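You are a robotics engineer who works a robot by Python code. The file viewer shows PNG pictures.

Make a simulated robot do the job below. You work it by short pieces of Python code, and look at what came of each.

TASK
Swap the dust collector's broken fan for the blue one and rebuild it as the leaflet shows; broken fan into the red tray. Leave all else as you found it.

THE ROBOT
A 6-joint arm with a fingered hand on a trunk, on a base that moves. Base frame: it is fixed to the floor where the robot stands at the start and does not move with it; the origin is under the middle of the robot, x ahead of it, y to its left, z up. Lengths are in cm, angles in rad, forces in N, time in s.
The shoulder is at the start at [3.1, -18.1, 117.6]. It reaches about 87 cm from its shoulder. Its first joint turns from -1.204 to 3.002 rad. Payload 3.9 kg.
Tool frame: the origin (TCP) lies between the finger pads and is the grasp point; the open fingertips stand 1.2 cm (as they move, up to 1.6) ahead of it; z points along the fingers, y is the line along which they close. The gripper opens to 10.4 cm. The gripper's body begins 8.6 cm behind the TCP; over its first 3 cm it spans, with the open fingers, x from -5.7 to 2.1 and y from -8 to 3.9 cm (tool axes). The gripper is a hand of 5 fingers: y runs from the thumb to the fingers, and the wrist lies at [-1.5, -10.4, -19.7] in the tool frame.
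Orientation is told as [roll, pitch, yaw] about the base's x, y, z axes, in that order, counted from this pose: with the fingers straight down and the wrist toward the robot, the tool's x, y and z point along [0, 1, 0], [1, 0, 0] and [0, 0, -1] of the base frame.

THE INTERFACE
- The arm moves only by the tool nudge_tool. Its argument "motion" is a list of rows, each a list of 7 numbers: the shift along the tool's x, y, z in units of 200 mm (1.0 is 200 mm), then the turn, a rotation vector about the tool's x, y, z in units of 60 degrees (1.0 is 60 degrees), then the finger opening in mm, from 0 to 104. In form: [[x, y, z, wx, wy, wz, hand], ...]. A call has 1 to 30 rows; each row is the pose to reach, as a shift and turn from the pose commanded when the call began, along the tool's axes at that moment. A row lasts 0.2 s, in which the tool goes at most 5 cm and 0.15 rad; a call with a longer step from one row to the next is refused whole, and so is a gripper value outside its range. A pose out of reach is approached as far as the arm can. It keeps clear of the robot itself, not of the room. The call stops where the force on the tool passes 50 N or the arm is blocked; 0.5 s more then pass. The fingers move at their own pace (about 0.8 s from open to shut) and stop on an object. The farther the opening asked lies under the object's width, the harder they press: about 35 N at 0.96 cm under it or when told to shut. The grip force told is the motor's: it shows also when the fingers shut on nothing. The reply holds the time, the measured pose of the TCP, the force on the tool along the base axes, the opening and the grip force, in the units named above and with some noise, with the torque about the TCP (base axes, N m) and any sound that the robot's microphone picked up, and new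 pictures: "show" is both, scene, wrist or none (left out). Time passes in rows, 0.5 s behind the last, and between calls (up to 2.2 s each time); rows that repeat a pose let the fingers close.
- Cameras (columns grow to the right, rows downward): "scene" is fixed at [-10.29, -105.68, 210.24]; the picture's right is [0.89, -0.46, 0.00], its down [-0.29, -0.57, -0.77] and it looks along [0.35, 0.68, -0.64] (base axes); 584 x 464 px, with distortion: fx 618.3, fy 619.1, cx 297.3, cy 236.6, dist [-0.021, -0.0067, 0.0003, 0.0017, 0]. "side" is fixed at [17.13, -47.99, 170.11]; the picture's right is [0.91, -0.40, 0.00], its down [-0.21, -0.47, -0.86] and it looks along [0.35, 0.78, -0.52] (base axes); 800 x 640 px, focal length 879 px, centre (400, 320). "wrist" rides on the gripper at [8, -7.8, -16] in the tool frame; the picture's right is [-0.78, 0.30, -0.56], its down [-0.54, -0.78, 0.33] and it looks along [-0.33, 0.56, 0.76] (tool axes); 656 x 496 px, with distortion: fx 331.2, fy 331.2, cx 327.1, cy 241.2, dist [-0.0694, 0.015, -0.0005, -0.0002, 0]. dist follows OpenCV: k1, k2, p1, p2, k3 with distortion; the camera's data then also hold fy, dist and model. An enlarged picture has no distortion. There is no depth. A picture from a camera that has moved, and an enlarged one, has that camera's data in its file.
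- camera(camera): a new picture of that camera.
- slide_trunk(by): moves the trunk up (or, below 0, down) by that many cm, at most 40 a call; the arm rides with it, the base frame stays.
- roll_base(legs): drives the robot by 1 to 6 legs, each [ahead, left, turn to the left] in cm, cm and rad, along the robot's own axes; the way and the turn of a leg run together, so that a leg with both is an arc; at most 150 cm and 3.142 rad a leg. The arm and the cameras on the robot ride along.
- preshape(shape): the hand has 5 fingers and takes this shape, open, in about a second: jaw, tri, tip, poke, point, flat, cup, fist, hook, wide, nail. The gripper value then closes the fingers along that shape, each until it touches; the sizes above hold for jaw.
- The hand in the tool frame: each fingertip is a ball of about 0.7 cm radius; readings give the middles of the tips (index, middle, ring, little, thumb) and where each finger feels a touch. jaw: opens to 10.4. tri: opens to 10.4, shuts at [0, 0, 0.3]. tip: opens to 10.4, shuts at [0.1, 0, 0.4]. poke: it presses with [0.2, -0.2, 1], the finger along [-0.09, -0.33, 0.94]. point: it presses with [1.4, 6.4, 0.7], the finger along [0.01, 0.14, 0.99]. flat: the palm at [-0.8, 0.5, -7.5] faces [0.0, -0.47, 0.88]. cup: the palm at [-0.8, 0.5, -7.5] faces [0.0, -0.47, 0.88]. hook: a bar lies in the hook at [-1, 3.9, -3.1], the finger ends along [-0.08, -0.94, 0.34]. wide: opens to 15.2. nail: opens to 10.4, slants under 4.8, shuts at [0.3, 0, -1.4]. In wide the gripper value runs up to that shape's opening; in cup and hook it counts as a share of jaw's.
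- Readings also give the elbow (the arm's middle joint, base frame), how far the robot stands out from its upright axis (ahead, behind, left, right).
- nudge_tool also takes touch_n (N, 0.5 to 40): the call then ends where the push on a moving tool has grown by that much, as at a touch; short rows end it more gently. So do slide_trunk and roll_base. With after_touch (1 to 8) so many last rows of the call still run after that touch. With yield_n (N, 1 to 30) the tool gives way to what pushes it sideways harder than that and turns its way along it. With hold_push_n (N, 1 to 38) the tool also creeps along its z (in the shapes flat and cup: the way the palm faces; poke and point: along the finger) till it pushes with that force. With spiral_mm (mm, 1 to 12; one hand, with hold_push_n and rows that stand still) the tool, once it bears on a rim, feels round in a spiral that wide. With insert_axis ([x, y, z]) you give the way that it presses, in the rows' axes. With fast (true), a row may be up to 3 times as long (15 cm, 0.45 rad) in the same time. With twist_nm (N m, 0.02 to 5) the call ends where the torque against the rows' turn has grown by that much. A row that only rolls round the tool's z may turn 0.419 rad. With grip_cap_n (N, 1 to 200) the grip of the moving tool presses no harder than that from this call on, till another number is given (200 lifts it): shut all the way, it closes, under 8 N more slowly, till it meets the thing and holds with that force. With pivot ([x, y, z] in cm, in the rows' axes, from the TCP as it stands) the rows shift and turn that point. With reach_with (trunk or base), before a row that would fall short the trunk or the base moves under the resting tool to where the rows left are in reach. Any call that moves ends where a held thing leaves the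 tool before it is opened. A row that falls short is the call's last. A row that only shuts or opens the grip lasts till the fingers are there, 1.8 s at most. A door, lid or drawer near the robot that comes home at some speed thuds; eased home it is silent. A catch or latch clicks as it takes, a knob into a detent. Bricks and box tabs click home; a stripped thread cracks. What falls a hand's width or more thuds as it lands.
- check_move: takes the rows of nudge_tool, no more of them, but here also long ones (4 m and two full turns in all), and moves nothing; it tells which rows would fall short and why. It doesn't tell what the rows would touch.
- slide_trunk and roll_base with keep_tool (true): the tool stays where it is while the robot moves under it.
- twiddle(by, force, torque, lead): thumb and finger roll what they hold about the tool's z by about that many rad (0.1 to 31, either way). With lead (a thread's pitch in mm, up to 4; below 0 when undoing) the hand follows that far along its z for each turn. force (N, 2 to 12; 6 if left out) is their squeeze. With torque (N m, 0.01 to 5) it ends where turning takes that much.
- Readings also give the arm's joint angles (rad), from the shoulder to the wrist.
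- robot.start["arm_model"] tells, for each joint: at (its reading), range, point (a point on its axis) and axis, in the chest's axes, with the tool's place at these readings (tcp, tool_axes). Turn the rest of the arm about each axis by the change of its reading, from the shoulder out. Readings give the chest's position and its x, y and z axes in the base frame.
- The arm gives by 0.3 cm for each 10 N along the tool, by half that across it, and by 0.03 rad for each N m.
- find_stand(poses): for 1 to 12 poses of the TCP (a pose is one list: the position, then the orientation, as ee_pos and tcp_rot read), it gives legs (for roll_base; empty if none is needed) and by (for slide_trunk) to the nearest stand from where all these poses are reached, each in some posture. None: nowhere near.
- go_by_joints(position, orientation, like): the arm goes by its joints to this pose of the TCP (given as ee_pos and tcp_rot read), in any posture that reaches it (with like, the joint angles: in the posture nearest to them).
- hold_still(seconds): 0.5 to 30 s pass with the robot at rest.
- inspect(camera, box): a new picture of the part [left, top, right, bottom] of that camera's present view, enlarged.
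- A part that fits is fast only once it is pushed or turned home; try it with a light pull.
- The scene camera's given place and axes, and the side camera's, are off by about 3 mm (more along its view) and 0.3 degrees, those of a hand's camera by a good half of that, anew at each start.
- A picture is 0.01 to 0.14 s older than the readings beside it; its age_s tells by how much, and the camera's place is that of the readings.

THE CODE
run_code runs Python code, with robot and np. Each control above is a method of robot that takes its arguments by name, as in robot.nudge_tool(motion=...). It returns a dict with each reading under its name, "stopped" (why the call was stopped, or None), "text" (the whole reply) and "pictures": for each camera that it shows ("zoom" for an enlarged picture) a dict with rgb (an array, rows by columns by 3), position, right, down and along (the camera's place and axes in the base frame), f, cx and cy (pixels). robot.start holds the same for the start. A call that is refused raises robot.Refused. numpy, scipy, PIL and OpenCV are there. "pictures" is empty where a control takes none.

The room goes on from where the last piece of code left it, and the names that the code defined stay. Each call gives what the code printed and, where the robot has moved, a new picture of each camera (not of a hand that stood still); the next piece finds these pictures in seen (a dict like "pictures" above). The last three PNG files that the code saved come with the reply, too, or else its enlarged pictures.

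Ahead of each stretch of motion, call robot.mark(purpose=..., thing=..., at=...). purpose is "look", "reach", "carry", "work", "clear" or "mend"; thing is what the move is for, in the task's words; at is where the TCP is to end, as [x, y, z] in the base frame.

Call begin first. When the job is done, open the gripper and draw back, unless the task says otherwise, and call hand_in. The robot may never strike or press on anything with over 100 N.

Request:
begin()

```text
The code runs in /workdir/runs/start0.
t: 0.0
ee_pos: [45.33, -38.0, 93.81]
tcp_rot: [0.0, 0.0, 0.0]
wrist_force: [-0.5, 0.2, 0.0]
wrist_torque: [0.03, -0.01, 0.03]
opening: 10.37
grip_force: 0.1
shape: jaw
fingertips: [[0.61, 5.78, 0.24], [-1.11, 5.87, 0.45], [-2.83, 5.91, 0.03], [-4.39, 5.73, -1.94], [-0.01, -5.91, 0.2]]
joint angles: [0.072, 1.223, 0.0, 2.227, 0.904, -1.25, 0.648]
elbow: [6.16, -49.28, 106.25]
trunk travel left (down, up): [-28.3, 17.4]
robot x, y, heading: [0.26, 0.04, -0.002]
stands out: [53.0, 28.4, 28.4, 57.5]
chest position: [-0.87, -0.33, 117.83]
chest axes: [[0.9967, 0.0003, -0.0813], [0.0, 1.0, 0.0037], [0.0813, -0.0037, 0.9967]]
at 0 s; pictures: scene, wrist, side
```

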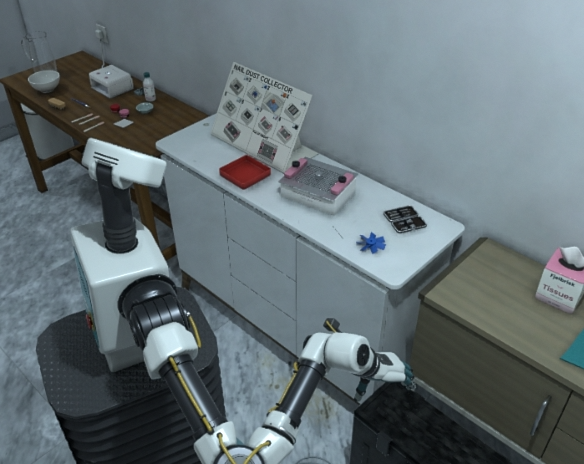

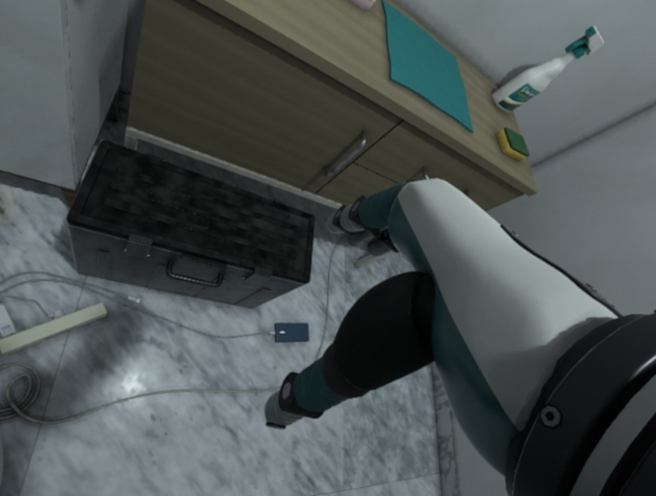

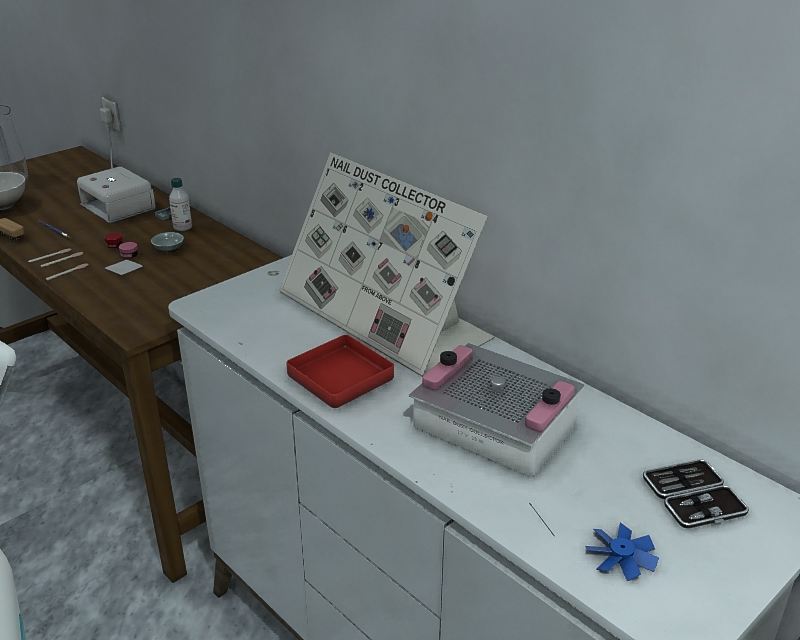

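```python
from PIL import Image
import cv2, json
def save(p,name,scale=1):
    im=Image.fromarray(np.asarray(p['rgb']).astype(np.uint8))
    if scale!=1: im=im.resize((int(im.width*scale),int(im.height*scale)),Image.LANCZOS)
    im.save(name)
def zoom(cam,box,name=None):
    r=robot.inspect(camera=cam,box=box)
    p=r['pictures']['zoom']
    if name: save(p,name)
    return p
z1=zoom('side',[270,140,500,380],'a.png')
z2=zoom('side',[395,325,595,485],'b.png')
print(z1['rgb'].shape,{k:v for k,v in z1.items() if k!='rgb'})
print(robot.start.keys())
print(robot.start['arm_model'])
```

```text
(640, 800, 3) {'position': array([ 17.13, -47.99, 170.11]), 'right': array([ 0.9147, -0.4041,  0.    ]), 'down': array([-0.2085, -0.472 , -0.8566]), 'along': array([ 0.3461,  0.7835, -0.516 ]), 'f': 2344.5, 'cx': 440.0, 'cy': 480.0, 'age_s': 0.091}
dict_keys(['stopped', 'text', 't', 'ee_pos', 'tcp_rot', 'wrist_force', 'wrist_torque', 'opening', 'grip_force', 'shape', 'fingertips', 'joint angles', 'elbow', 'trunk travel left (down, up)', 'robot x, y, heading', 'stands out', 'chest position', 'chest axes', 'pictures', 'arm_model'])
{'at': [0.07173, 1.22295, 0.0, 2.22617, 0.90356, -1.24896, 0.64717], 'range': [[-1.15192, 2.96706], [-0.40143, 2.56563], [0.0, 0.0], [0.03491, 2.51327], [-2.86234, 2.86234], [-2.00713, 2.00713], [-3.00197, 3.00197]], 'point': [[3.91, -10.72, 0.14], [3.91, -17.69, 0.17], [4.15, -27.04, -3.17], [7.69, -48.85, -10.75], [17.09, -45.51, -8.87], [35.86, -38.6, -0.96], [39.51, -38.63, -5.07]], 'axis': [[-0.0003, -1.0, 0.0037], [-0.9974, 0.0, -0.0723], [0.0, 0.0, 0.0], [-0.0681, -0.3374, 0.9389], [0.7759, 0.5737, 0.2624], [0.4505, -0.7951, 0.4061], [0.6644, -0.0052, -0.7474]], 'slides': [False, False, False, False, False, False, False], 'tcp': [47.86, -37.23, -19.78],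 'tool_axes': [[0.0001, 1.0, -0.0069], [0.9967, 0.0004, 0.0808], [0.0808, -0.0069, -0.9967]]}
at 0 s; pictures: a.png, b.png
```

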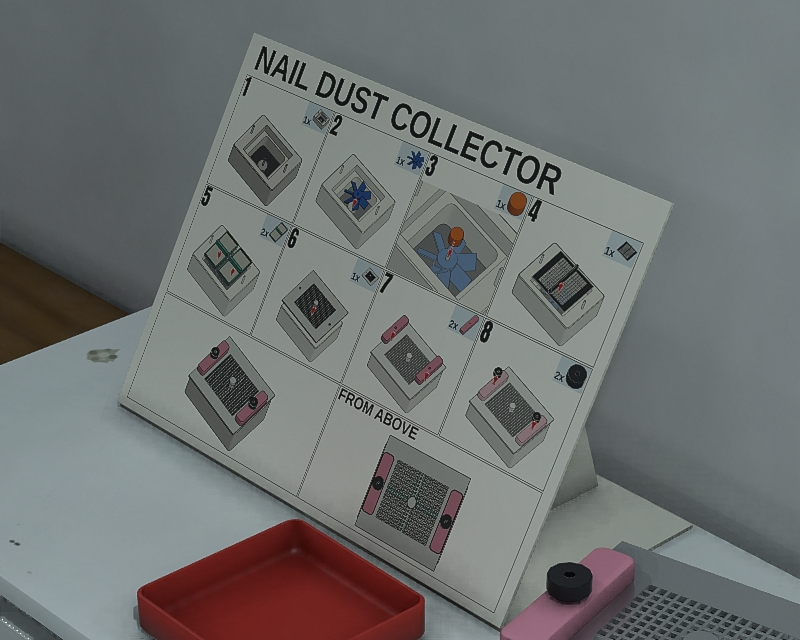

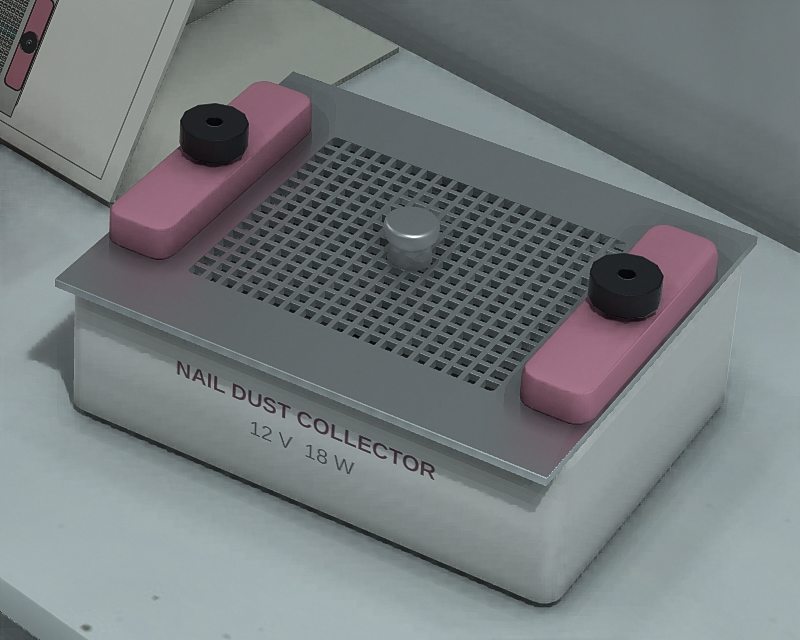

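```python
z=zoom('side',[305,160,395,240],'a.png')
z=zoom('side',[380,190,480,275],'b.png')
z=zoom('side',[290,210,380,290],'c.png')
```

```text
at 0 s; pictures: a.png, b.png, c.png
```

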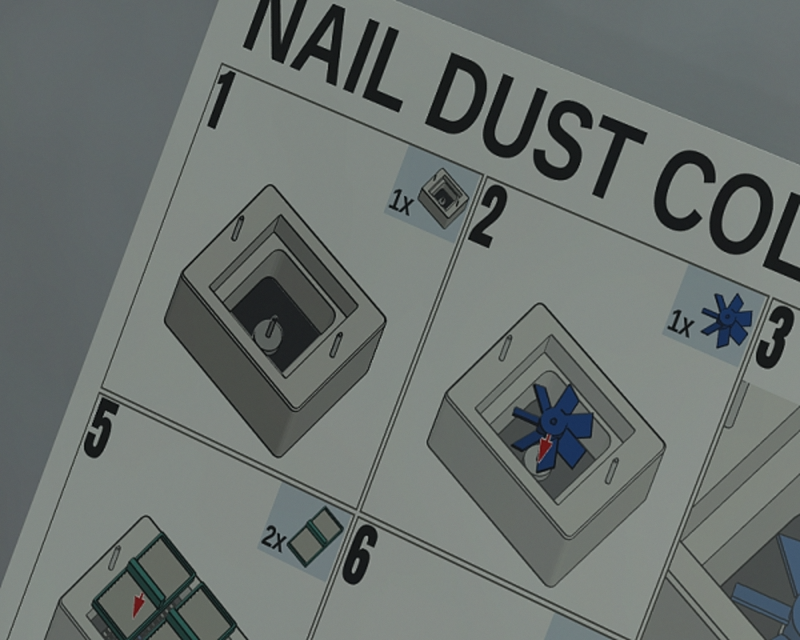

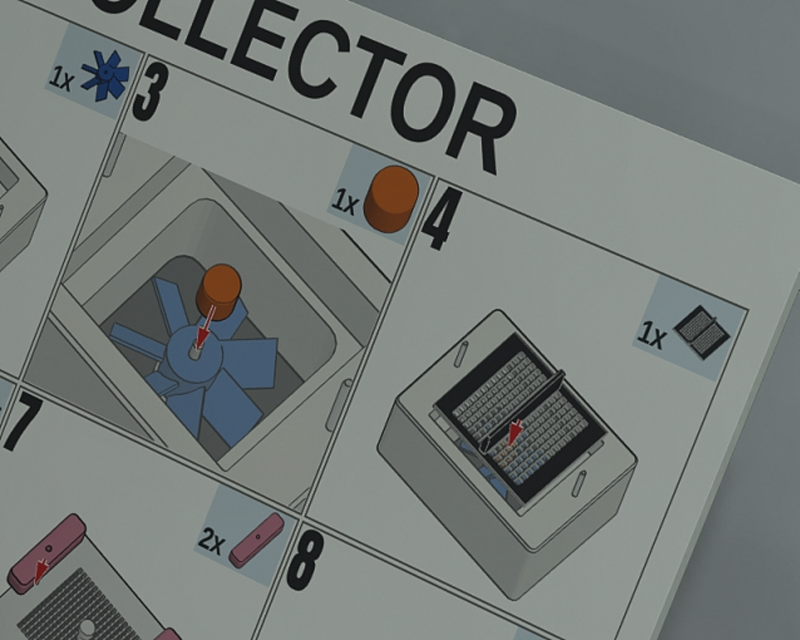

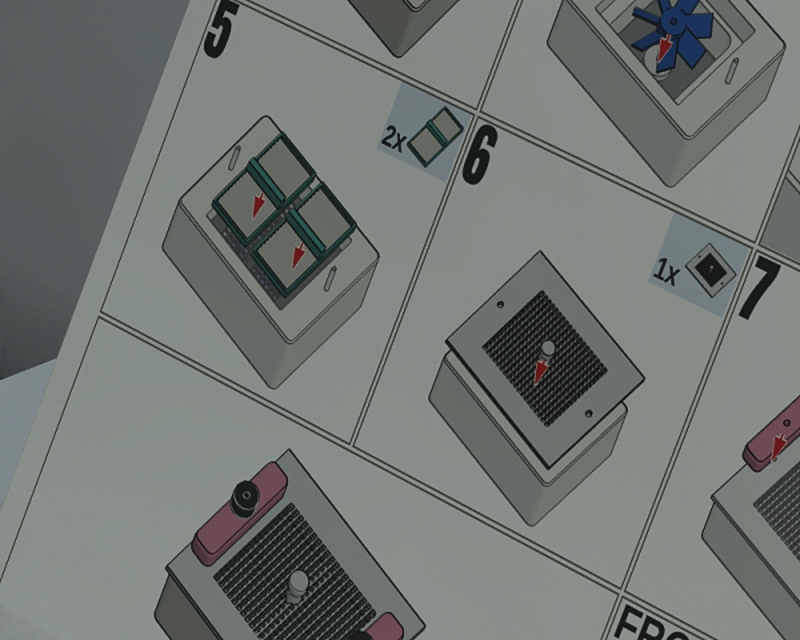

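```python
z=zoom('side',[365,240,465,320],'a.png')
z=zoom('side',[295,260,425,360],'b.png')
z=zoom('side',[560,500,680,600],'c.png')
```

```text
at 0 s; pictures: a.png, b.png, c.png
```

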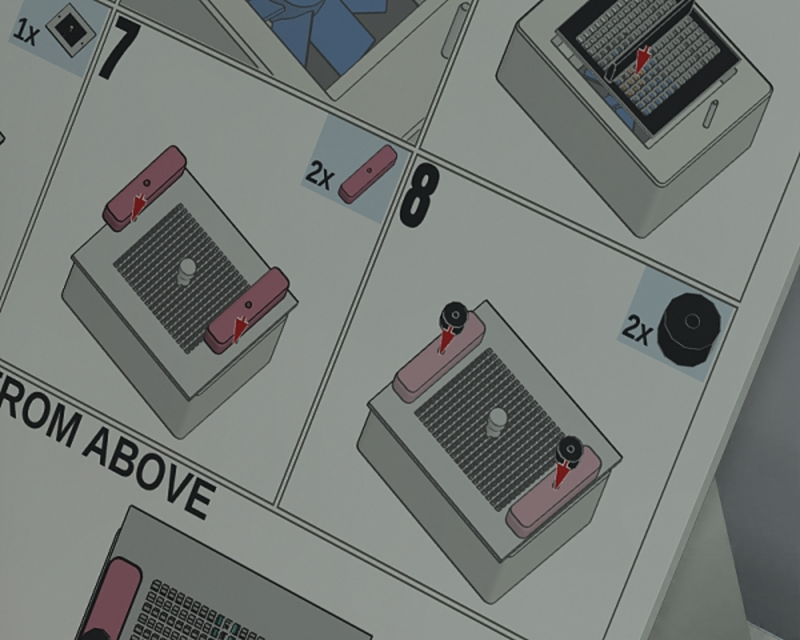

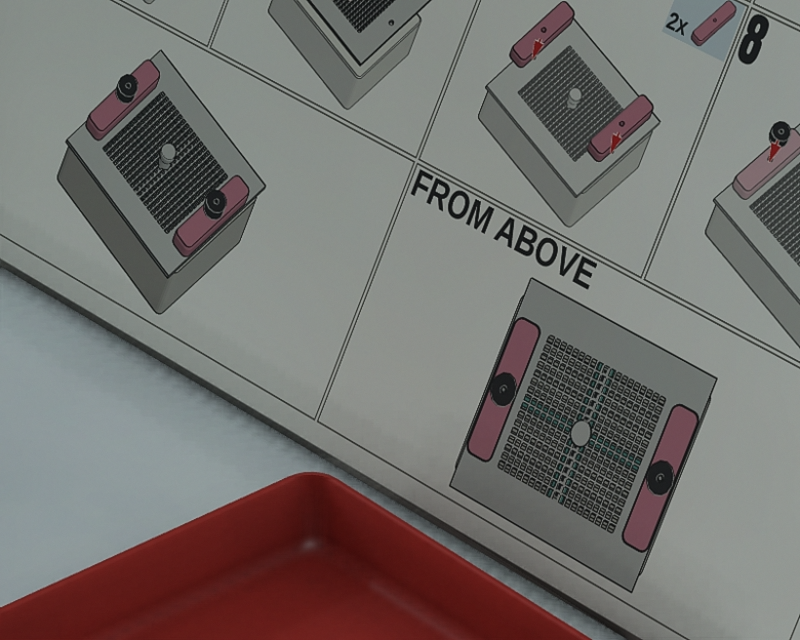

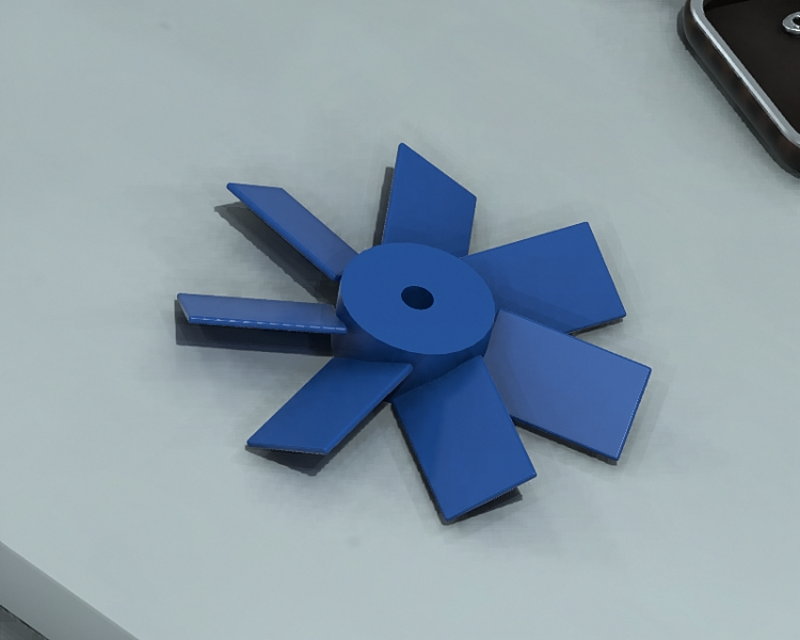

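```python
zs=zoom('scene',[270,145,370,225],'a.png')
zs2=zoom('scene',[340,190,470,294],'b.png')
zs3=zoom('scene',[150,55,320,191],'c.png')
for q in (zs,zs2,zs3,z2): print({k:v for k,v in q.items() if k!='rgb'})
```

```text
{'position': array([ -10.29, -105.68,  210.24]), 'right': array([ 0.8896, -0.4567,  0.    ]), 'down': array([-0.2923, -0.5694, -0.7683]), 'along': array([ 0.3509,  0.6835, -0.64  ]), 'f': 3574.3, 'cx': 160.9, 'cy': 529.1, 'age_s': 0.092}
{'position': array([ -10.29, -105.68,  210.24]), 'right': array([ 0.8896, -0.4567,  0.    ]), 'down': array([-0.2923, -0.5694, -0.7683]), 'along': array([ 0.3509,  0.6835, -0.64  ]), 'f': 2749.0, 'cx': -187.1, 'cy': 206.9, 'age_s': 0.092}
{'position': array([ -10.29, -105.68,  210.24]), 'right': array([ 0.8896, -0.4567,  0.    ]), 'down': array([-0.2923, -0.5694, -0.7683]), 'along': array([ 0.3509,  0.6835, -0.64  ]), 'f': 2091.2, 'cx': 504.0, 'cy': 616.1, 'age_s': 0.092}
{'position': array([ 17.13, -47.99, 170.11]), 'right': array([ 0.9147, -0.4041,  0.    ]), 'down': array([-0.2085, -0.472 , -0.8566]), 'along': array([ 0.3461,  0.7835, -0.516 ]), 'f': 3516.8, 'cx': 20.0, 'cy': -20.0, 'age_s': 0.091}
at 0 s; pictures: a.png, b.png, c.png
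```

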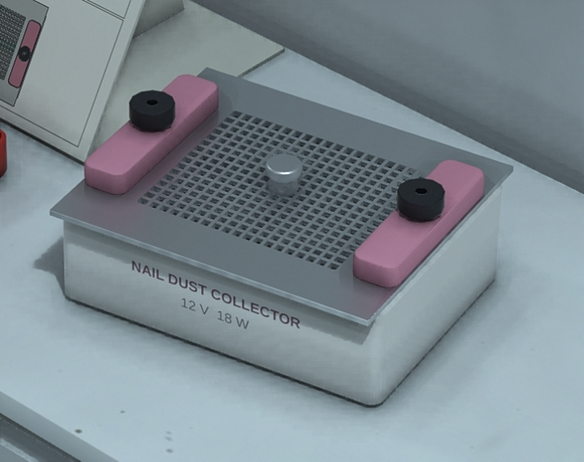

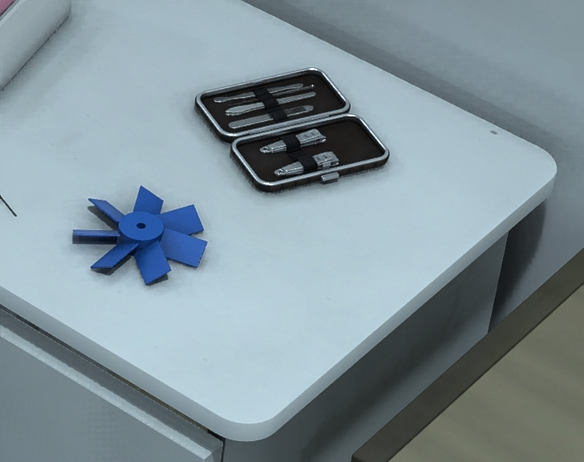

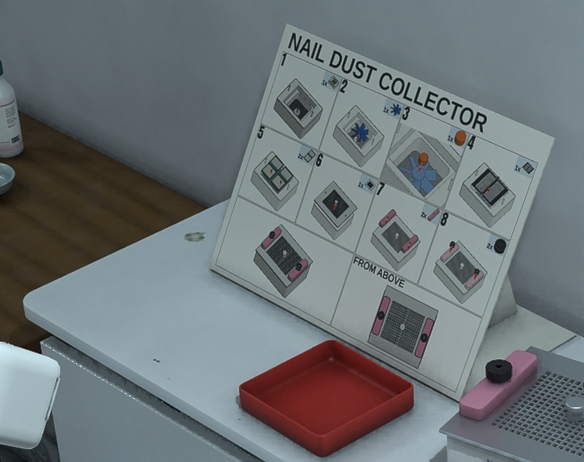

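```python
np.set_printoptions(precision=2,suppress=True,linewidth=150)
def ray(p,u,v):
    d=np.array(p['along'])+np.array(p['right'])*(u-p['cx'])/p['f']+np.array(p['down'])*(v-p['cy'])/p['f']
    return np.array(p['position'],float),d/np.linalg.norm(d)
def tri(*obs):
    A=np.zeros((3,3));b=np.zeros(3);rs=[]
    for p,u,v in obs:
        o,d=ray(p,u,v);M=np.eye(3)-np.outer(d,d);A+=M;b+=M@o;rs.append((o,M))
    x=np.linalg.solve(A,b)
    return x,[round(float(np.linalg.norm(M@(x-o))),2) for o,M in rs]
def onz(p,u,v,z):
    o,d=ray(p,u,v);return o+d*(z-o[2])/d[2]
def proj(p,X):
    d=np.array(X,float)-np.array(p['position']);w=d@np.array(p['along'])
    return np.array([p['cx']+p['f']*(d@np.array(p['right']))/w,p['cy']+p['f']*(d@np.array(p['down']))/w])
pts={'nutL':((215,121),(152,102)),'nutR':((626,274),(421,191)),'knob':((412,222),(284,164)),
'gFL':((55,282),(50,212)),'gFR':((548,480),(368,321)),'gBR':((757,235),(514,165)),'gBL':((293,71),(206,68)),'botFR':((545,605),(372,406))}
for k,(a,b) in pts.items():
    print(k,*tri((z2,*a),(zs,*b)))
zf=z
print('fan',*tri((zf,417,297),(zs2,141,226)))
for k,a,b in [('leafTL',(254,33),(287,23)),('leafTR',(673,203),(555,138)),('leafBL',(119,402),(210,268)),('trayback',(295,520),(329,341))]:
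    print(k,*tri((z1,*a),(zs3,*b)))
print(robot.start['pictures']['wrist'].keys())
```

```text
nutL [92.34 95.7  63.56] [0.01, 0.01]
nutR [87.2  49.18 85.46] [0.01, 0.01]
knob [85.   62.48 80.15] [0.01, 0.01]
gFL [66.04 58.49 84.96] [0.29, 0.29]
gFR [78.57 40.67 83.95] [0.11, 0.11]
gBR [96.08 52.41 82.75] [0.03, 0.03]
gBL [92.79 87.98 71.01] [0.18, 0.18]
botFR [79.62 41.51 76.62] [0.12, 0.12]
fan [81.86 21.03 79.33] [0.12, 0.12]
leafTL [ 70.08 104.68 110.69] [0.14, 0.14]
leafTR [ 86.51  71.61 107.85] [0.27, 0.27]
leafBL [55.33 95.53 88.08] [0.15, 0.15]
trayback [59.88 71.75 90.47] [0.23, 0.23]
dict_keys(['position', 'right', 'down', 'along', 'f', 'cx', 'cy', 'fy', 'dist', 'model', 'age_s', 'rgb'])
at 0 s; pictures: none, as the robot has not moved
```

```python
s_a=zoom('side',[160,230,410,430],'a.png')
s_b=zoom('side',[380,400,680,640],'b.png')
c_b=zoom('scene',[270,180,410,291],'c.png')
```

```text
at 0 s; pictures: a.png, b.png, c.png
```

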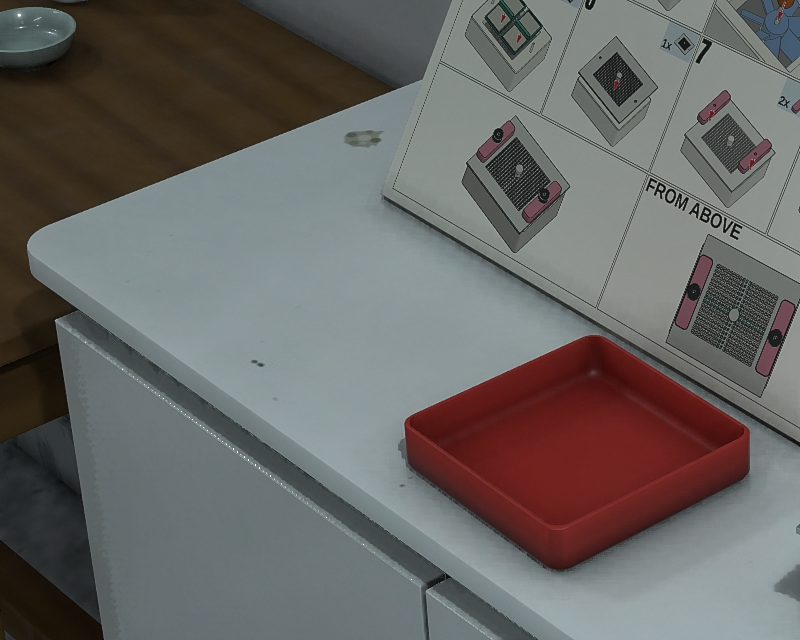

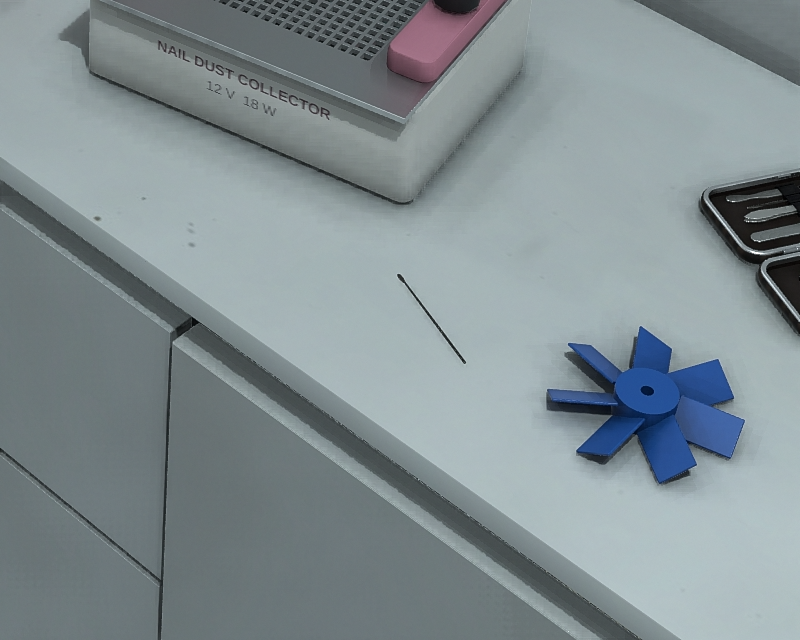

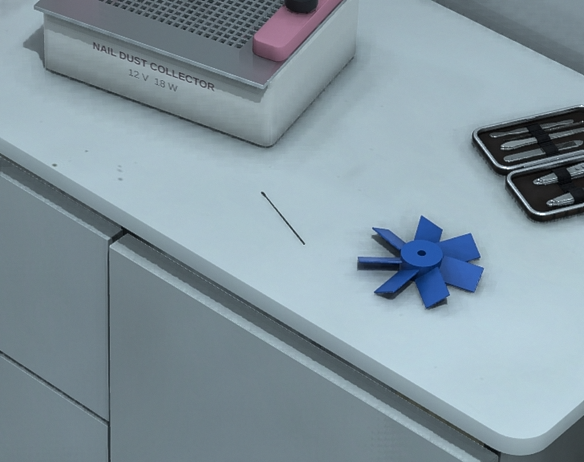

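```python
from scipy.optimize import least_squares
from scipy.spatial.transform import Rotation as Rot
def adj(p,par):
    q=dict(p);R=Rot.from_rotvec(par[:3]).as_matrix()
    for k in('right','down','along'): q[k]=R@np.array(p[k])
    q['position']=np.array(p['position'])+par[3:6];return q
# (side obs, scene obs, group)
obs=[((s_a,363,138),(zs3,195,237),'T'),((s_a,257,363),(zs3,157,361),'T'),((s_a,384,197),(zs3,210,269),'L'),
((s_b,97,218),(c_b,54,165),'T'),((s_b,192,245),(c_b,120,179),'T'),((s_b,400,276),(c_b,263,193),'T'),((s_b,465,363),(c_b,304,244),'T'),
((zf,417,297),(zs2,141,226),'fan'),
((z2,215,121),(zs,152,102),'nut'),((z2,626,274),(zs,421,191),'nut'),
((z2,55,282),(zs,50,212),'g'),((z2,548,480),(zs,368,321),'g'),((z2,757,235),(zs,514,165),'g'),((z2,293,71),(zs,206,68),'g'),
((z1,254,33),(zs3,287,23),'lt'),((z1,673,203),(zs3,555,138),'lt'),((s_b,172,343),(c_b,109,246),'door'),((s_a,56,320),(zs3,41,341),'door'),((s_b,162,581),(c_b,108,422),'dr')]
groups=sorted(set(o[2] for o in obs))
def res(x):
    pa,pb=x[:6],x[6:12];zz=dict(zip(groups,x[12:12+len(groups)]));xy=x[12+len(groups):].reshape(-1,2);r=[]
    for (a,b,g),w in zip(obs,xy):
        X=[w[0],w[1],zz[g]]
        r+=list((proj(adj(a[0],pa),X)-a[1:])/1.2)+list((proj(adj(b[0],pb),X)-b[1:])/1.2)
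    for pp in(pa,pb): r+=list(pp[:3]/0.004)+list(pp[3:]/0.35)
    return np.array(r)
x0=np.r_[np.zeros(12),[85]*len(groups),np.array([onz(*o[0],85)[:2] for o in obs]).ravel()]
S=least_squares(res,x0);x=S.x
cov=np.linalg.inv(S.jac.T@S.jac)
print(S.cost,x[:3]*57.3,x[3:6],x[6:9]*57.3,x[9:12])
print(dict(zip(groups,x[12:].round(2))),np.sqrt(np.diag(cov))[12:12+len(groups)])
for o,w in zip(obs,x[12+len(groups):].reshape(-1,2)): print(o[2],w)
```

```text
2.7385278683700163 [-0.18 -0.06 -0.05] [-0.    0.07  0.1 ] [0.09 0.06 0.03] [ 0.   -0.07 -0.1 ]
{'L': np.float64(79.93), 'T': np.float64(80.77), 'door': np.float64(76.33), 'dr': np.float64(55.75), 'fan': np.float64(82.1), 'g': np.float64(88.29), 'lt': np.float64(107.08), 'nut': np.float64(91.18)} [2.09 1.01 1.19 1.34 1.01 1.04 1.13 1.23]
T [ 60.03 115.76]
T [46.16 91.28]
L [ 59.31 108.9 ]
T [60.3  43.04]
T [64.21 38.91]
T [73.54 32.09]
T [73.25 25.07]
fan [79.86 18.6 ]
nut [72.89 58.03]
nut [82.53 42.27]
g [64.02 54.14]
g [75.44 35.84]
g [91.19 45.71]
g [79.74 64.01]
lt [ 73.04 112.85]
lt [87.22 72.89]
door [61.96 36.55]
door [ 37.31 108.26]
dr [62.33 37.43]
at 0 s; pictures: none, as the robot has not moved
```

```python
PA,PB=x[:6].copy(),x[6:12].copy()
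def warp(p,org,ex,ey,W,H,s,z):
    # image cols along ex, rows along ey (cm/s px)
    jj,ii=np.meshgrid(np.arange(W),np.arange(H))
    X=np.zeros((H,W,3));X[...,:2]=np.array(org)+jj[...,None]/s*np.array(ex)+ii[...,None]/s*np.array(ey);X[...,2]=z
    d=X-np.array(p['position']);w=d@np.array(p['along'])
    a=(d@np.array(p['right']))/w;b=(d@np.array(p['down']))/w
    if 'dist' in p and p['dist'] is not None:
        k1,k2,p1,p2,k3=p['dist'];r2=a*a+b*b;f=1+k1*r2+k2*r2**2+k3*r2**3
        a,b=a*f+2*p1*a*b+p2*(r2+2*a*a),b*f+p1*(r2+2*b*b)+2*p2*a*b
    U=p['cx']+p['f']*a;V=p['cy']+p.get('fy',p['f'])*b
    return cv2.remap(np.asarray(p['rgb']).astype(np.uint8),U.astype(np.float32),V.astype(np.float32),cv2.INTER_CUBIC)
big=zoom('scene',[140,50,480,320])
th=0.33;eu=np.array([np.cos(th),np.sin(th)]);ev=np.array([-np.sin(th),np.cos(th)]);O=np.array([62,36.5])
im=warp(adj(big,PB),O+50*eu+90*ev,-ev,-eu,1120,480,8,80.8)
for v in range(-50,91,10):
    cv2.line(im,((90-v)*8,0),((90-v)*8,480),(255,255,0),1);cv2.putText(im,str(v),((90-v)*8+2,470),0,0.4,(255,255,0))
for u in range(-10,51,10):
    cv2.line(im,(0,(50-u)*8),(1120,(50-u)*8),(255,255,0),1);cv2.putText(im,str(u),(2,(50-u)*8-2),0,0.4,(255,255,0))
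Image.fromarray(im).save('a.png')
z=zoom('scene',[0,200,440,464],'b.png')
z=zoom('side',[585,515,665,585],'c.png');zfan=z
```

```text
at 0 s; pictures: a.png, b.png, c.png
```

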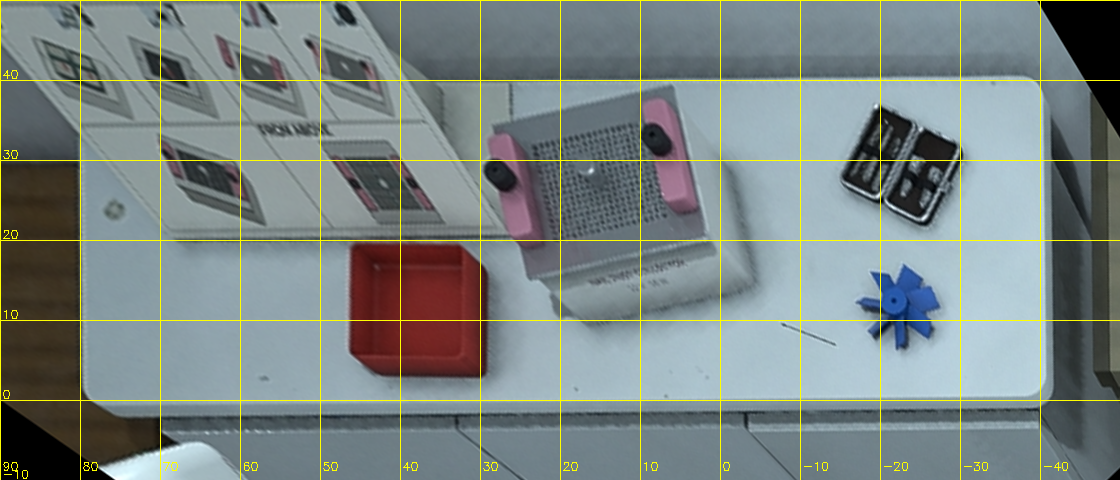

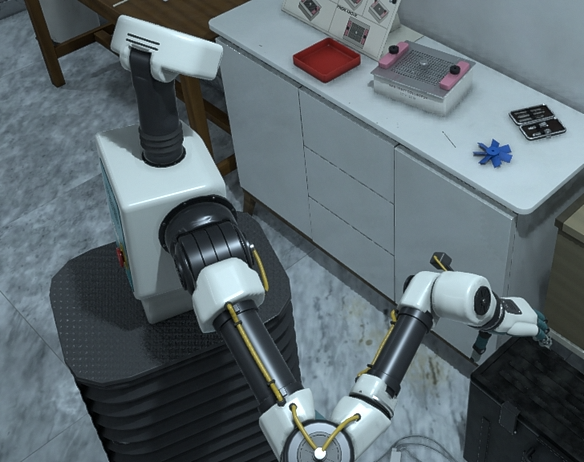

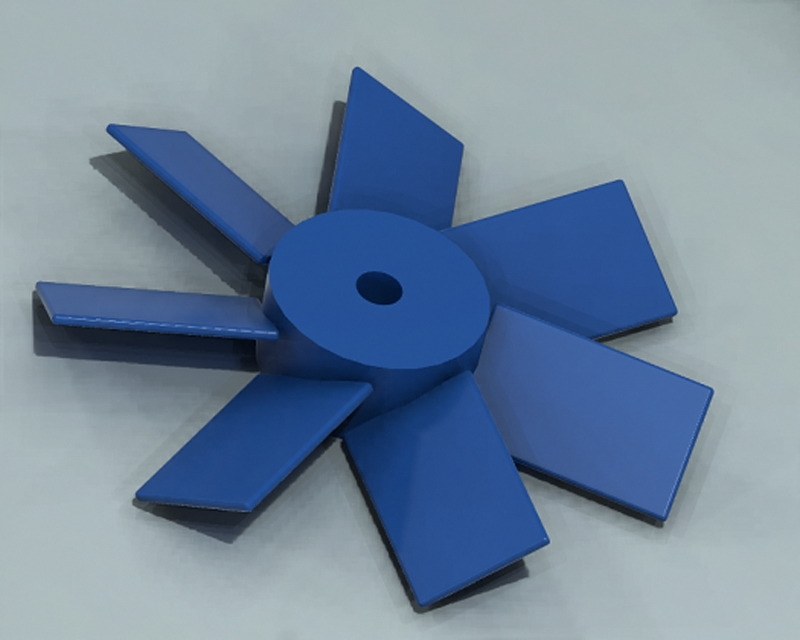

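```python
def grid(im,org,s,rng_x,rng_y,step=20):
    # org=(xmax,ymax): rows -x, cols -y
    for y in range(rng_y[0],rng_y[1]+1,step):
        c=int((org[1]-y)*s);cv2.line(im,(c,0),(c,im.shape[0]),(255,255,0),1);cv2.putText(im,str(y),(c+2,im.shape[0]-4),0,0.4,(255,255,0))
    for xx in range(rng_x[0],rng_x[1]+1,step):
        c=int((org[0]-xx)*s);cv2.line(im,(0,c),(im.shape[1],c),(255,255,0),1);cv2.putText(im,str(xx),(2,c-2),0,0.4,(255,255,0))
    return im
P0=robot.start['pictures']
for nm,f in(('wrist','a.png'),('scene','b.png')):
    im=warp(P0[nm],(120,160),(0,-1),(-1,0),960,640,4,0)
    Image.fromarray(grid(im,(120,160),4,(-40,120),(-80,160))).save(f)
Z2=adj(z2,PA)
cc=np.array([onz(Z2,*q,88.3) for q in[(55,282),(548,480),(757,235),(293,71)]]);print(cc,cc.mean(0),np.linalg.norm(cc-np.roll(cc,1,0),axis=1))
d=cc[3]-cc[0]+cc[2]-cc[1];print('heading',np.arctan2(d[1],d[0]))
mm=np.array([onz(Z2,*q,88.3) for q in[(335,138),(190,272),(497,392),(640,247)]]);print(np.linalg.norm(mm-np.roll(mm,1,0),axis=1))
print(onz(adj(P0['side'],PA),175,580,0))
```

```text
[[64.   54.13 88.3 ]
 [75.42 35.8  88.3 ]
 [91.15 45.69 88.3 ]
 [79.75 64.02 88.3 ]] [77.58 49.91 88.3 ] [18.59 21.59 18.59 21.58]
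heading 0.561043282568407
[13.97 11.53 13.61 11.6 ]
[ 28.54 116.42   0.  ]
at 0 s; pictures: a.png, b.png
```

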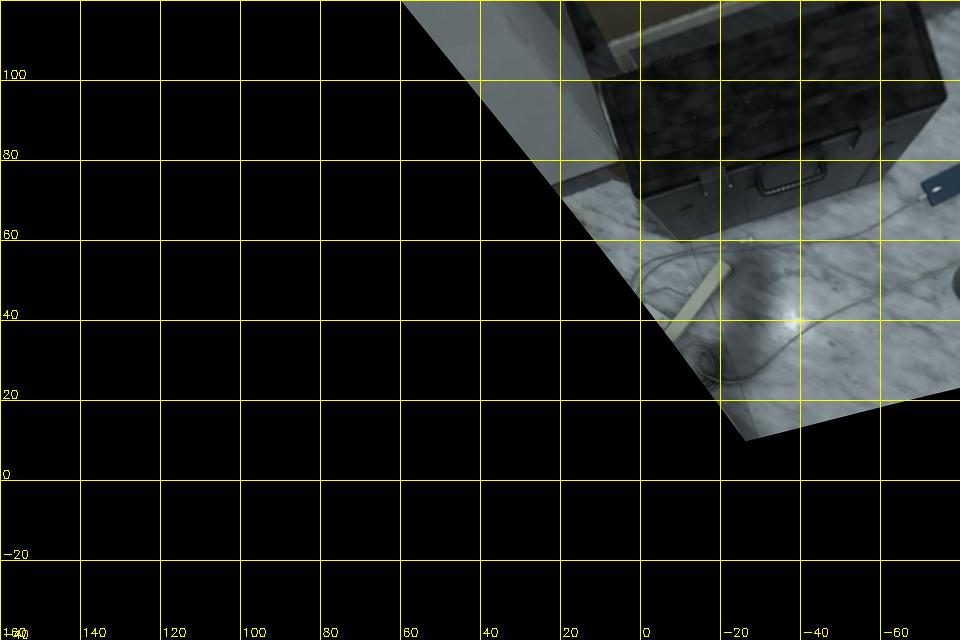

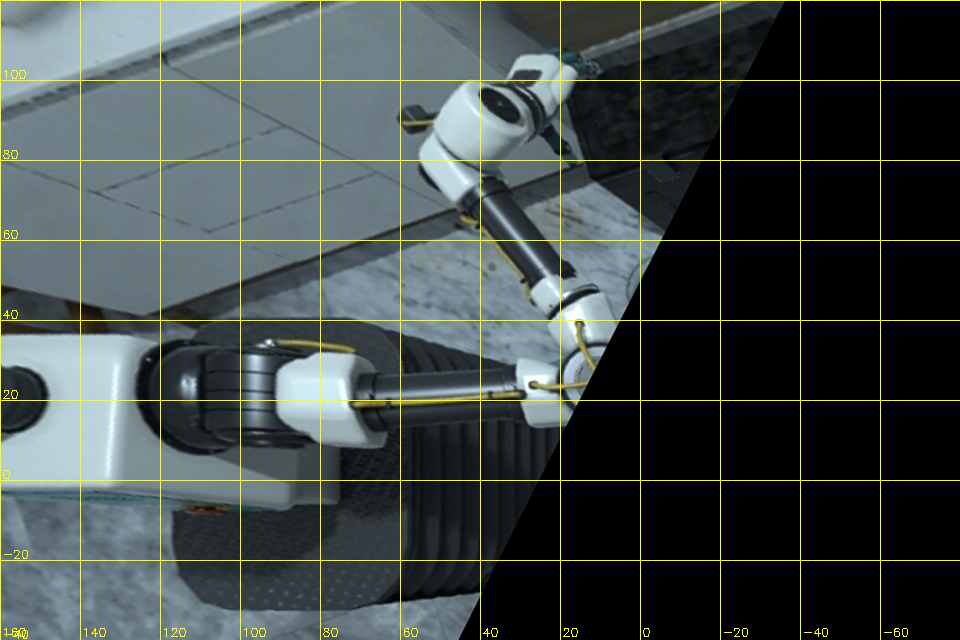

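```python
AM=robot.start['arm_model'];R0=np.array([[0,1,0],[1,0,0],[0,0,-1.]]).T
def Rof(rpy): return Rot.from_euler('xyz',rpy).as_matrix()@R0
def rpyof(R): return Rot.from_matrix(R@R0.T).as_euler('xyz')
AT=np.array(AM['at']);PT=np.array(AM['point']);AX=np.array(AM['axis']);RG=np.array(AM['range'])
def fk(q):
    R=np.eye(3);t=np.zeros(3);P=[]
    for i in range(7):
        P.append(R@PT[i]+t)
        if i==2: continue
        Ri=Rot.from_rotvec(AX[i]/np.linalg.norm(AX[i])*(q[i]-AT[i])).as_matrix()
        t=t+R@(PT[i]-Ri@PT[i]);R=R@Ri
    return R@np.array(AM['tcp'])+t,R@np.array(AM['tool_axes']).T,np.array(P)
J=[0,1,3,4,5,6]
def ik(pos,R,cp,cR,q0):
    pl=cR.T@(np.array(pos)-cp);Rl=cR.T@R
    def f(v):
        q=np.zeros(7);q[J]=v;p,Rr,_=fk(q)
        return np.r_[p-pl,30*Rot.from_matrix(Rr@Rl.T).as_rotvec()]
    s=least_squares(f,np.clip(np.array(q0)[J],RG[J,0]+1e-3,RG[J,1]-1e-3),bounds=(RG[J,0],RG[J,1]),max_nfev=40)
    q=np.zeros(7);q[J]=s.x
    return q,np.linalg.norm(s.fun),(cR@fk(q)[2].T).T+cp,np.linalg.svd(s.jac)[1][-1]
cR0=np.array(robot.start['chest axes']).T;cp0=np.array(robot.start['chest position'])
def UV(u,v): return O+u*eu+v*ev
def chest(xy,h,dz=0):
    Rz=Rot.from_euler('z',h).as_matrix();return Rz@(cp0-[0.26,0.04,0])+[xy[0],xy[1],dz],Rz@cR0
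H=0.561
tests={'nutL':([72.9,58,90.5],H+1.571),'nutR':([82.5,42.3,90.5],H+1.571),'nutR0':([82.5,42.3,90.5],H),'cen':([77.6,49.9,84],H),'cen90':([77.6,49.9,86],H+1.571),'cenup':([77.6,49.9,100],H),
'fan':([79.9,18.6,82],H),'tray':([*UV(10,36),83],H+0.5),'grille':([*UV(10,62),83],1.2),'grille2':([*UV(10,70),83],1.9),'barA':([*UV(28,-9),81.5],1.9),'barB':([*UV(10,-33),81.5],1.9),'barC':([*UV(4,8),81.5],H)}
for (u,v,h,dz) in[(-36,25,0.33,0),(-36,25,0.33,10),(-37,25,0.7,5),(-37,18,0.9,10),(-36,32,0.33,10)]:
    cp,cR=chest(UV(u,v),h,dz);print('stand',u,v,h,dz)
    for k,(p,y) in tests.items():
        q,e,P,sv=ik(p,Rof([0,0,y]),cp,cR,AT)
        print('  %-8s'%k,q[J],'err %.1f'%e,'elbow',P[3].round(0),'sv %.1f'%sv)
```

```text
stand -36 25 0.33 0
  nutL     [ 0.97 -0.1   1.17  0.69 -2.01 -1.37] err 5.7 elbow [53. 44. 99.] sv 9.0
  nutR     [ 1.34  0.22  0.48  0.71 -2.01 -1.8 ] err 2.3 elbow [ 61.  36. 111.] sv 1.5
  nutR0    [ 0.65  0.2   1.77  0.34 -1.7  -0.13] err 0.0 elbow [49. 33. 92.] sv 11.9
  cen      [ 0.5  -0.1   1.8   0.04 -1.58 -0.21] err 0.0 elbow [42. 41. 89.] sv 12.5
  cen90    [ 0.97  0.09  1.06  0.78 -2.01 -1.53] err 3.1 elbow [55. 38. 99.] sv 7.4
  cenup    [ 0.82 -0.11  1.89  0.03 -2.   -0.16] err 0.0 elbow [50. 44. 95.] sv 10.4
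  fan      [ 0.1   1.04  1.71  1.12 -1.02 -0.13] err 0.0 elbow [ 41.   6. 101.] sv 6.3
  tray     [ 0.48 -0.4   1.67  0.25 -1.65 -0.62] err 12.5 elbow [38. 49. 91.] sv 12.6
  grille   [ 1.26 -0.4   0.03  0.97 -0.9  -1.13] err 25.7 elbow [ 52.  54. 109.] sv 3.0
  grille2  [ 1.27 -0.4   0.03  1.1  -1.16 -1.64] err 28.2 elbow [ 52.  54. 109.] sv 3.2
  barA     [ 1.29  0.32  0.33  0.72 -1.65 -1.84] err 4.4 elbow [ 61.  32. 109.] sv 0.0
  barB     [-0.75  2.1   1.29  2.86 -1.   -2.2 ] err 11.9 elbow [ 51.  10. 127.] sv 3.8
  barC     [ 0.07 -0.22  2.29 -0.03 -1.66 -0.32] err 0.0 elbow [29. 40. 85.] sv 7.7
stand -36 25 0.33 10
  nutL     [ 0.79 -0.1   1.27  0.62 -2.01 -1.47] err 0.2 elbow [ 50.  43. 105.] sv 10.3
  nutR     [ 1.08  0.22  0.69  0.75 -1.92 -1.82] err 0.0 elbow [ 58.  35. 113.] sv 3.6
  nutR0    [ 0.5   0.17  1.64  0.31 -1.43 -0.19] err 0.0 elbow [45. 32. 99.] sv 13.6
  cen      [ 0.38 -0.08  1.61  0.06 -1.29 -0.23] err 0.0 elbow [39. 39. 97.] sv 14.0
  cen90    [ 0.86  0.08  0.98  0.72 -1.9  -1.67] err 0.0 elbow [ 53.  38. 106.] sv 6.9
  cenup    [ 0.6  -0.11  1.86  0.03 -1.75 -0.19] err 0.0 elbow [ 45.  42. 101.] sv 11.5
  fan      [ 0.16  0.79  1.49  1.   -0.97 -0.36] err 0.0 elbow [ 40.  12. 105.] sv 9.0
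  tray     [ 0.37 -0.4   1.46  0.22 -1.33 -0.74] err 10.4 elbow [35. 48. 99.] sv 13.2
  grille   [ 1.03 -0.4   0.03  1.16 -0.66 -1.51] err 23.1 elbow [ 49.  53. 112.] sv 2.9
  grille2  [ 1.1  -0.4   0.03  1.12 -1.   -1.84] err 27.1 elbow [ 50.  53. 114.] sv 3.2
  barA     [ 1.15  0.3   0.33  0.74 -1.48 -1.91] err 6.8 elbow [ 59.  33. 115.] sv 0.0
  barB     [ 0.98  0.72  0.36  0.91 -1.69 -2.24] err 6.2 elbow [ 56.  19. 114.] sv 0.0
  barC     [-0.07 -0.16  2.07  0.03 -1.3  -0.3 ] err 0.0 elbow [25. 37. 95.] sv 10.8
stand -37 25 0.7 5
  nutL     [ 0.56  0.5   1.72  1.22 -1.92 -1.02] err 0.0 elbow [55. 34. 98.] sv 10.2
  nutR     [-0.59  2.11  1.57  2.86 -0.86 -1.92] err 6.8 elbow [ 61.  23. 134.] sv 3.5
  nutR0    [-0.17  1.27  1.99  0.79 -0.93  0.7 ] err 0.0 elbow [ 53.  12. 112.] sv 1.9
  cen      [ 0.07  0.56  1.99  0.37 -1.31  0.36] err 0.0 elbow [46. 25. 95.] sv 8.9
  cen90    [ 0.5   0.69  1.51  1.34 -1.81 -1.27] err 0.0 elbow [ 56.  29. 100.] sv 8.7
  cenup    [ 0.3   0.85  2.22  0.68 -1.64  0.58] err 0.0 elbow [ 54.  22. 102.] sv 4.1
  fan      [-0.79  1.65  1.24  2.86 -0.34 -1.1 ] err 5.7 elbow [ 57.  14. 122.] sv 0.8
  tray     [ 0.25 -0.4   1.88 -0.12 -1.46 -0.44] err 1.6 elbow [31. 51. 93.] sv 11.7
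  grille   [ 1.27 -0.4   0.03  0.3  -0.71 -0.39] err 11.8 elbow [ 47.  65. 114.] sv 2.2
  grille2  [ 1.31 -0.4   0.05  0.7  -0.9  -1.2 ] err 10.4 elbow [ 47.  65. 115.] sv 2.6
  barA     [ 1.05  0.73  0.37  0.99 -1.63 -1.88] err 2.3 elbow [ 64.  33. 111.] sv 0.0
  barB     [ 0.54  1.16  0.39  1.48 -1.74 -2.23] err 3.4 elbow [ 59.  18. 112.] sv 0.0
  barC     [-0.45  0.55  2.36  0.14 -1.18  0.57] err 0.0 elbow [35. 15. 97.] sv 5.1
stand -37 18 0.9 10
  nutL     [ 0.34  0.64  1.79  1.25 -1.65 -0.94] err 0.0 elbow [ 59.  28. 103.] sv 9.5
  nutR     [ 0.16  1.13  1.49  1.75 -1.45 -1.33] err 0.0 elbow [ 63.  17. 114.] sv 5.6
  nutR0    [-0.52  1.38  1.99  0.45 -0.77  1.23] err 2.0 elbow [ 62.  11. 121.] sv 0.0
  cen      [-0.11  0.58  1.97  0.22 -1.17  0.6 ] err 0.0 elbow [ 50.  19. 100.] sv 9.2
  cen90    [ 0.21  0.85  1.61  1.45 -1.48 -1.18] err 0.0 elbow [ 60.  22. 106.] sv 8.1
  cenup    [-0.18  1.29  2.3   0.61 -1.25  1.13] err 0.4 elbow [ 62.  13. 118.] sv 0.0
  fan      [-0.96  1.27  1.3   0.4   0.21  1.18] err 7.5 elbow [ 57.   7. 120.] sv 0.0
  tray     [ 0.21 -0.36  1.76 -0.23 -1.24 -0.23] err 0.0 elbow [32. 45. 97.] sv 12.8
  grille   [ 1.17 -0.4   0.03 -0.15 -0.53  0.09] err 5.9 elbow [ 45.  63. 116.] sv 1.4
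  grille2  [ 1.18 -0.4   0.19  0.42 -0.75 -0.92] err 7.3 elbow [ 45.  63. 116.] sv 0.7
  barA     [ 0.83  0.83  0.39  1.22 -1.53 -1.86] err 0.1 elbow [ 67.  31. 113.] sv 0.0
  barB     [ 0.08  1.19  0.34  1.94 -1.61 -2.29] err 0.6 elbow [ 63.  16. 115.] sv 0.0
  barC     [-0.5   0.29  2.26 -0.1  -1.1   0.6 ] err 0.0 elbow [ 35.  15. 100.] sv 7.8
stand -36 32 0.33 10
  nutL     [ 0.8   0.05  1.23  0.75 -2.01 -1.52] err 1.0 elbow [ 49.  45. 105.] sv 9.4
  nutR     [ 1.26  0.32  0.33  0.68 -1.82 -2.04] err 1.0 elbow [ 58.  39. 118.] sv 0.0
  nutR0    [ 0.51  0.36  1.57  0.51 -1.37 -0.21] err 0.0 elbow [ 45.  33. 101.] sv 12.8
  cen      [ 0.38  0.12  1.61  0.26 -1.28 -0.22] err 0.0 elbow [39. 39. 97.] sv 13.9
  cen90    [ 0.93  0.2   0.84  0.77 -1.89 -1.79] err 0.0 elbow [ 53.  41. 108.] sv 5.2
  cenup    [ 0.59  0.15  1.87  0.29 -1.73 -0.12] err 0.0 elbow [ 45.  40. 100.] sv 11.0
  fan      [ 0.3   0.85  1.21  1.18 -0.99 -0.61] err 0.0 elbow [ 41.  18. 107.] sv 7.0
  tray     [ 0.28 -0.4   1.65  0.14 -1.4  -0.75] err 5.7 elbow [30. 54. 98.] sv 13.2
  grille   [ 1.08 -0.4   0.03  0.92 -0.71 -1.26] err 18.9 elbow [ 48.  60. 114.] sv 2.8
  grille2  [ 1.12 -0.4   0.03  1.01 -1.03 -1.75] err 21.5 elbow [ 48.  60. 115.] sv 3.1
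  barA     [ 1.14  0.39  0.33  0.76 -1.5  -1.98] err 9.1 elbow [ 57.  36. 115.] sv 0.0
  barB     [ 0.96  0.78  0.37  0.91 -1.66 -2.3 ] err 10.2 elbow [ 53.  23. 115.] sv 0.0
  barC     [-0.1   0.18  2.08  0.27 -1.25 -0.14] err 0.0 elbow [25. 32. 95.] sv 10.2
at 0 s; pictures: none, as the robot has not moved
```

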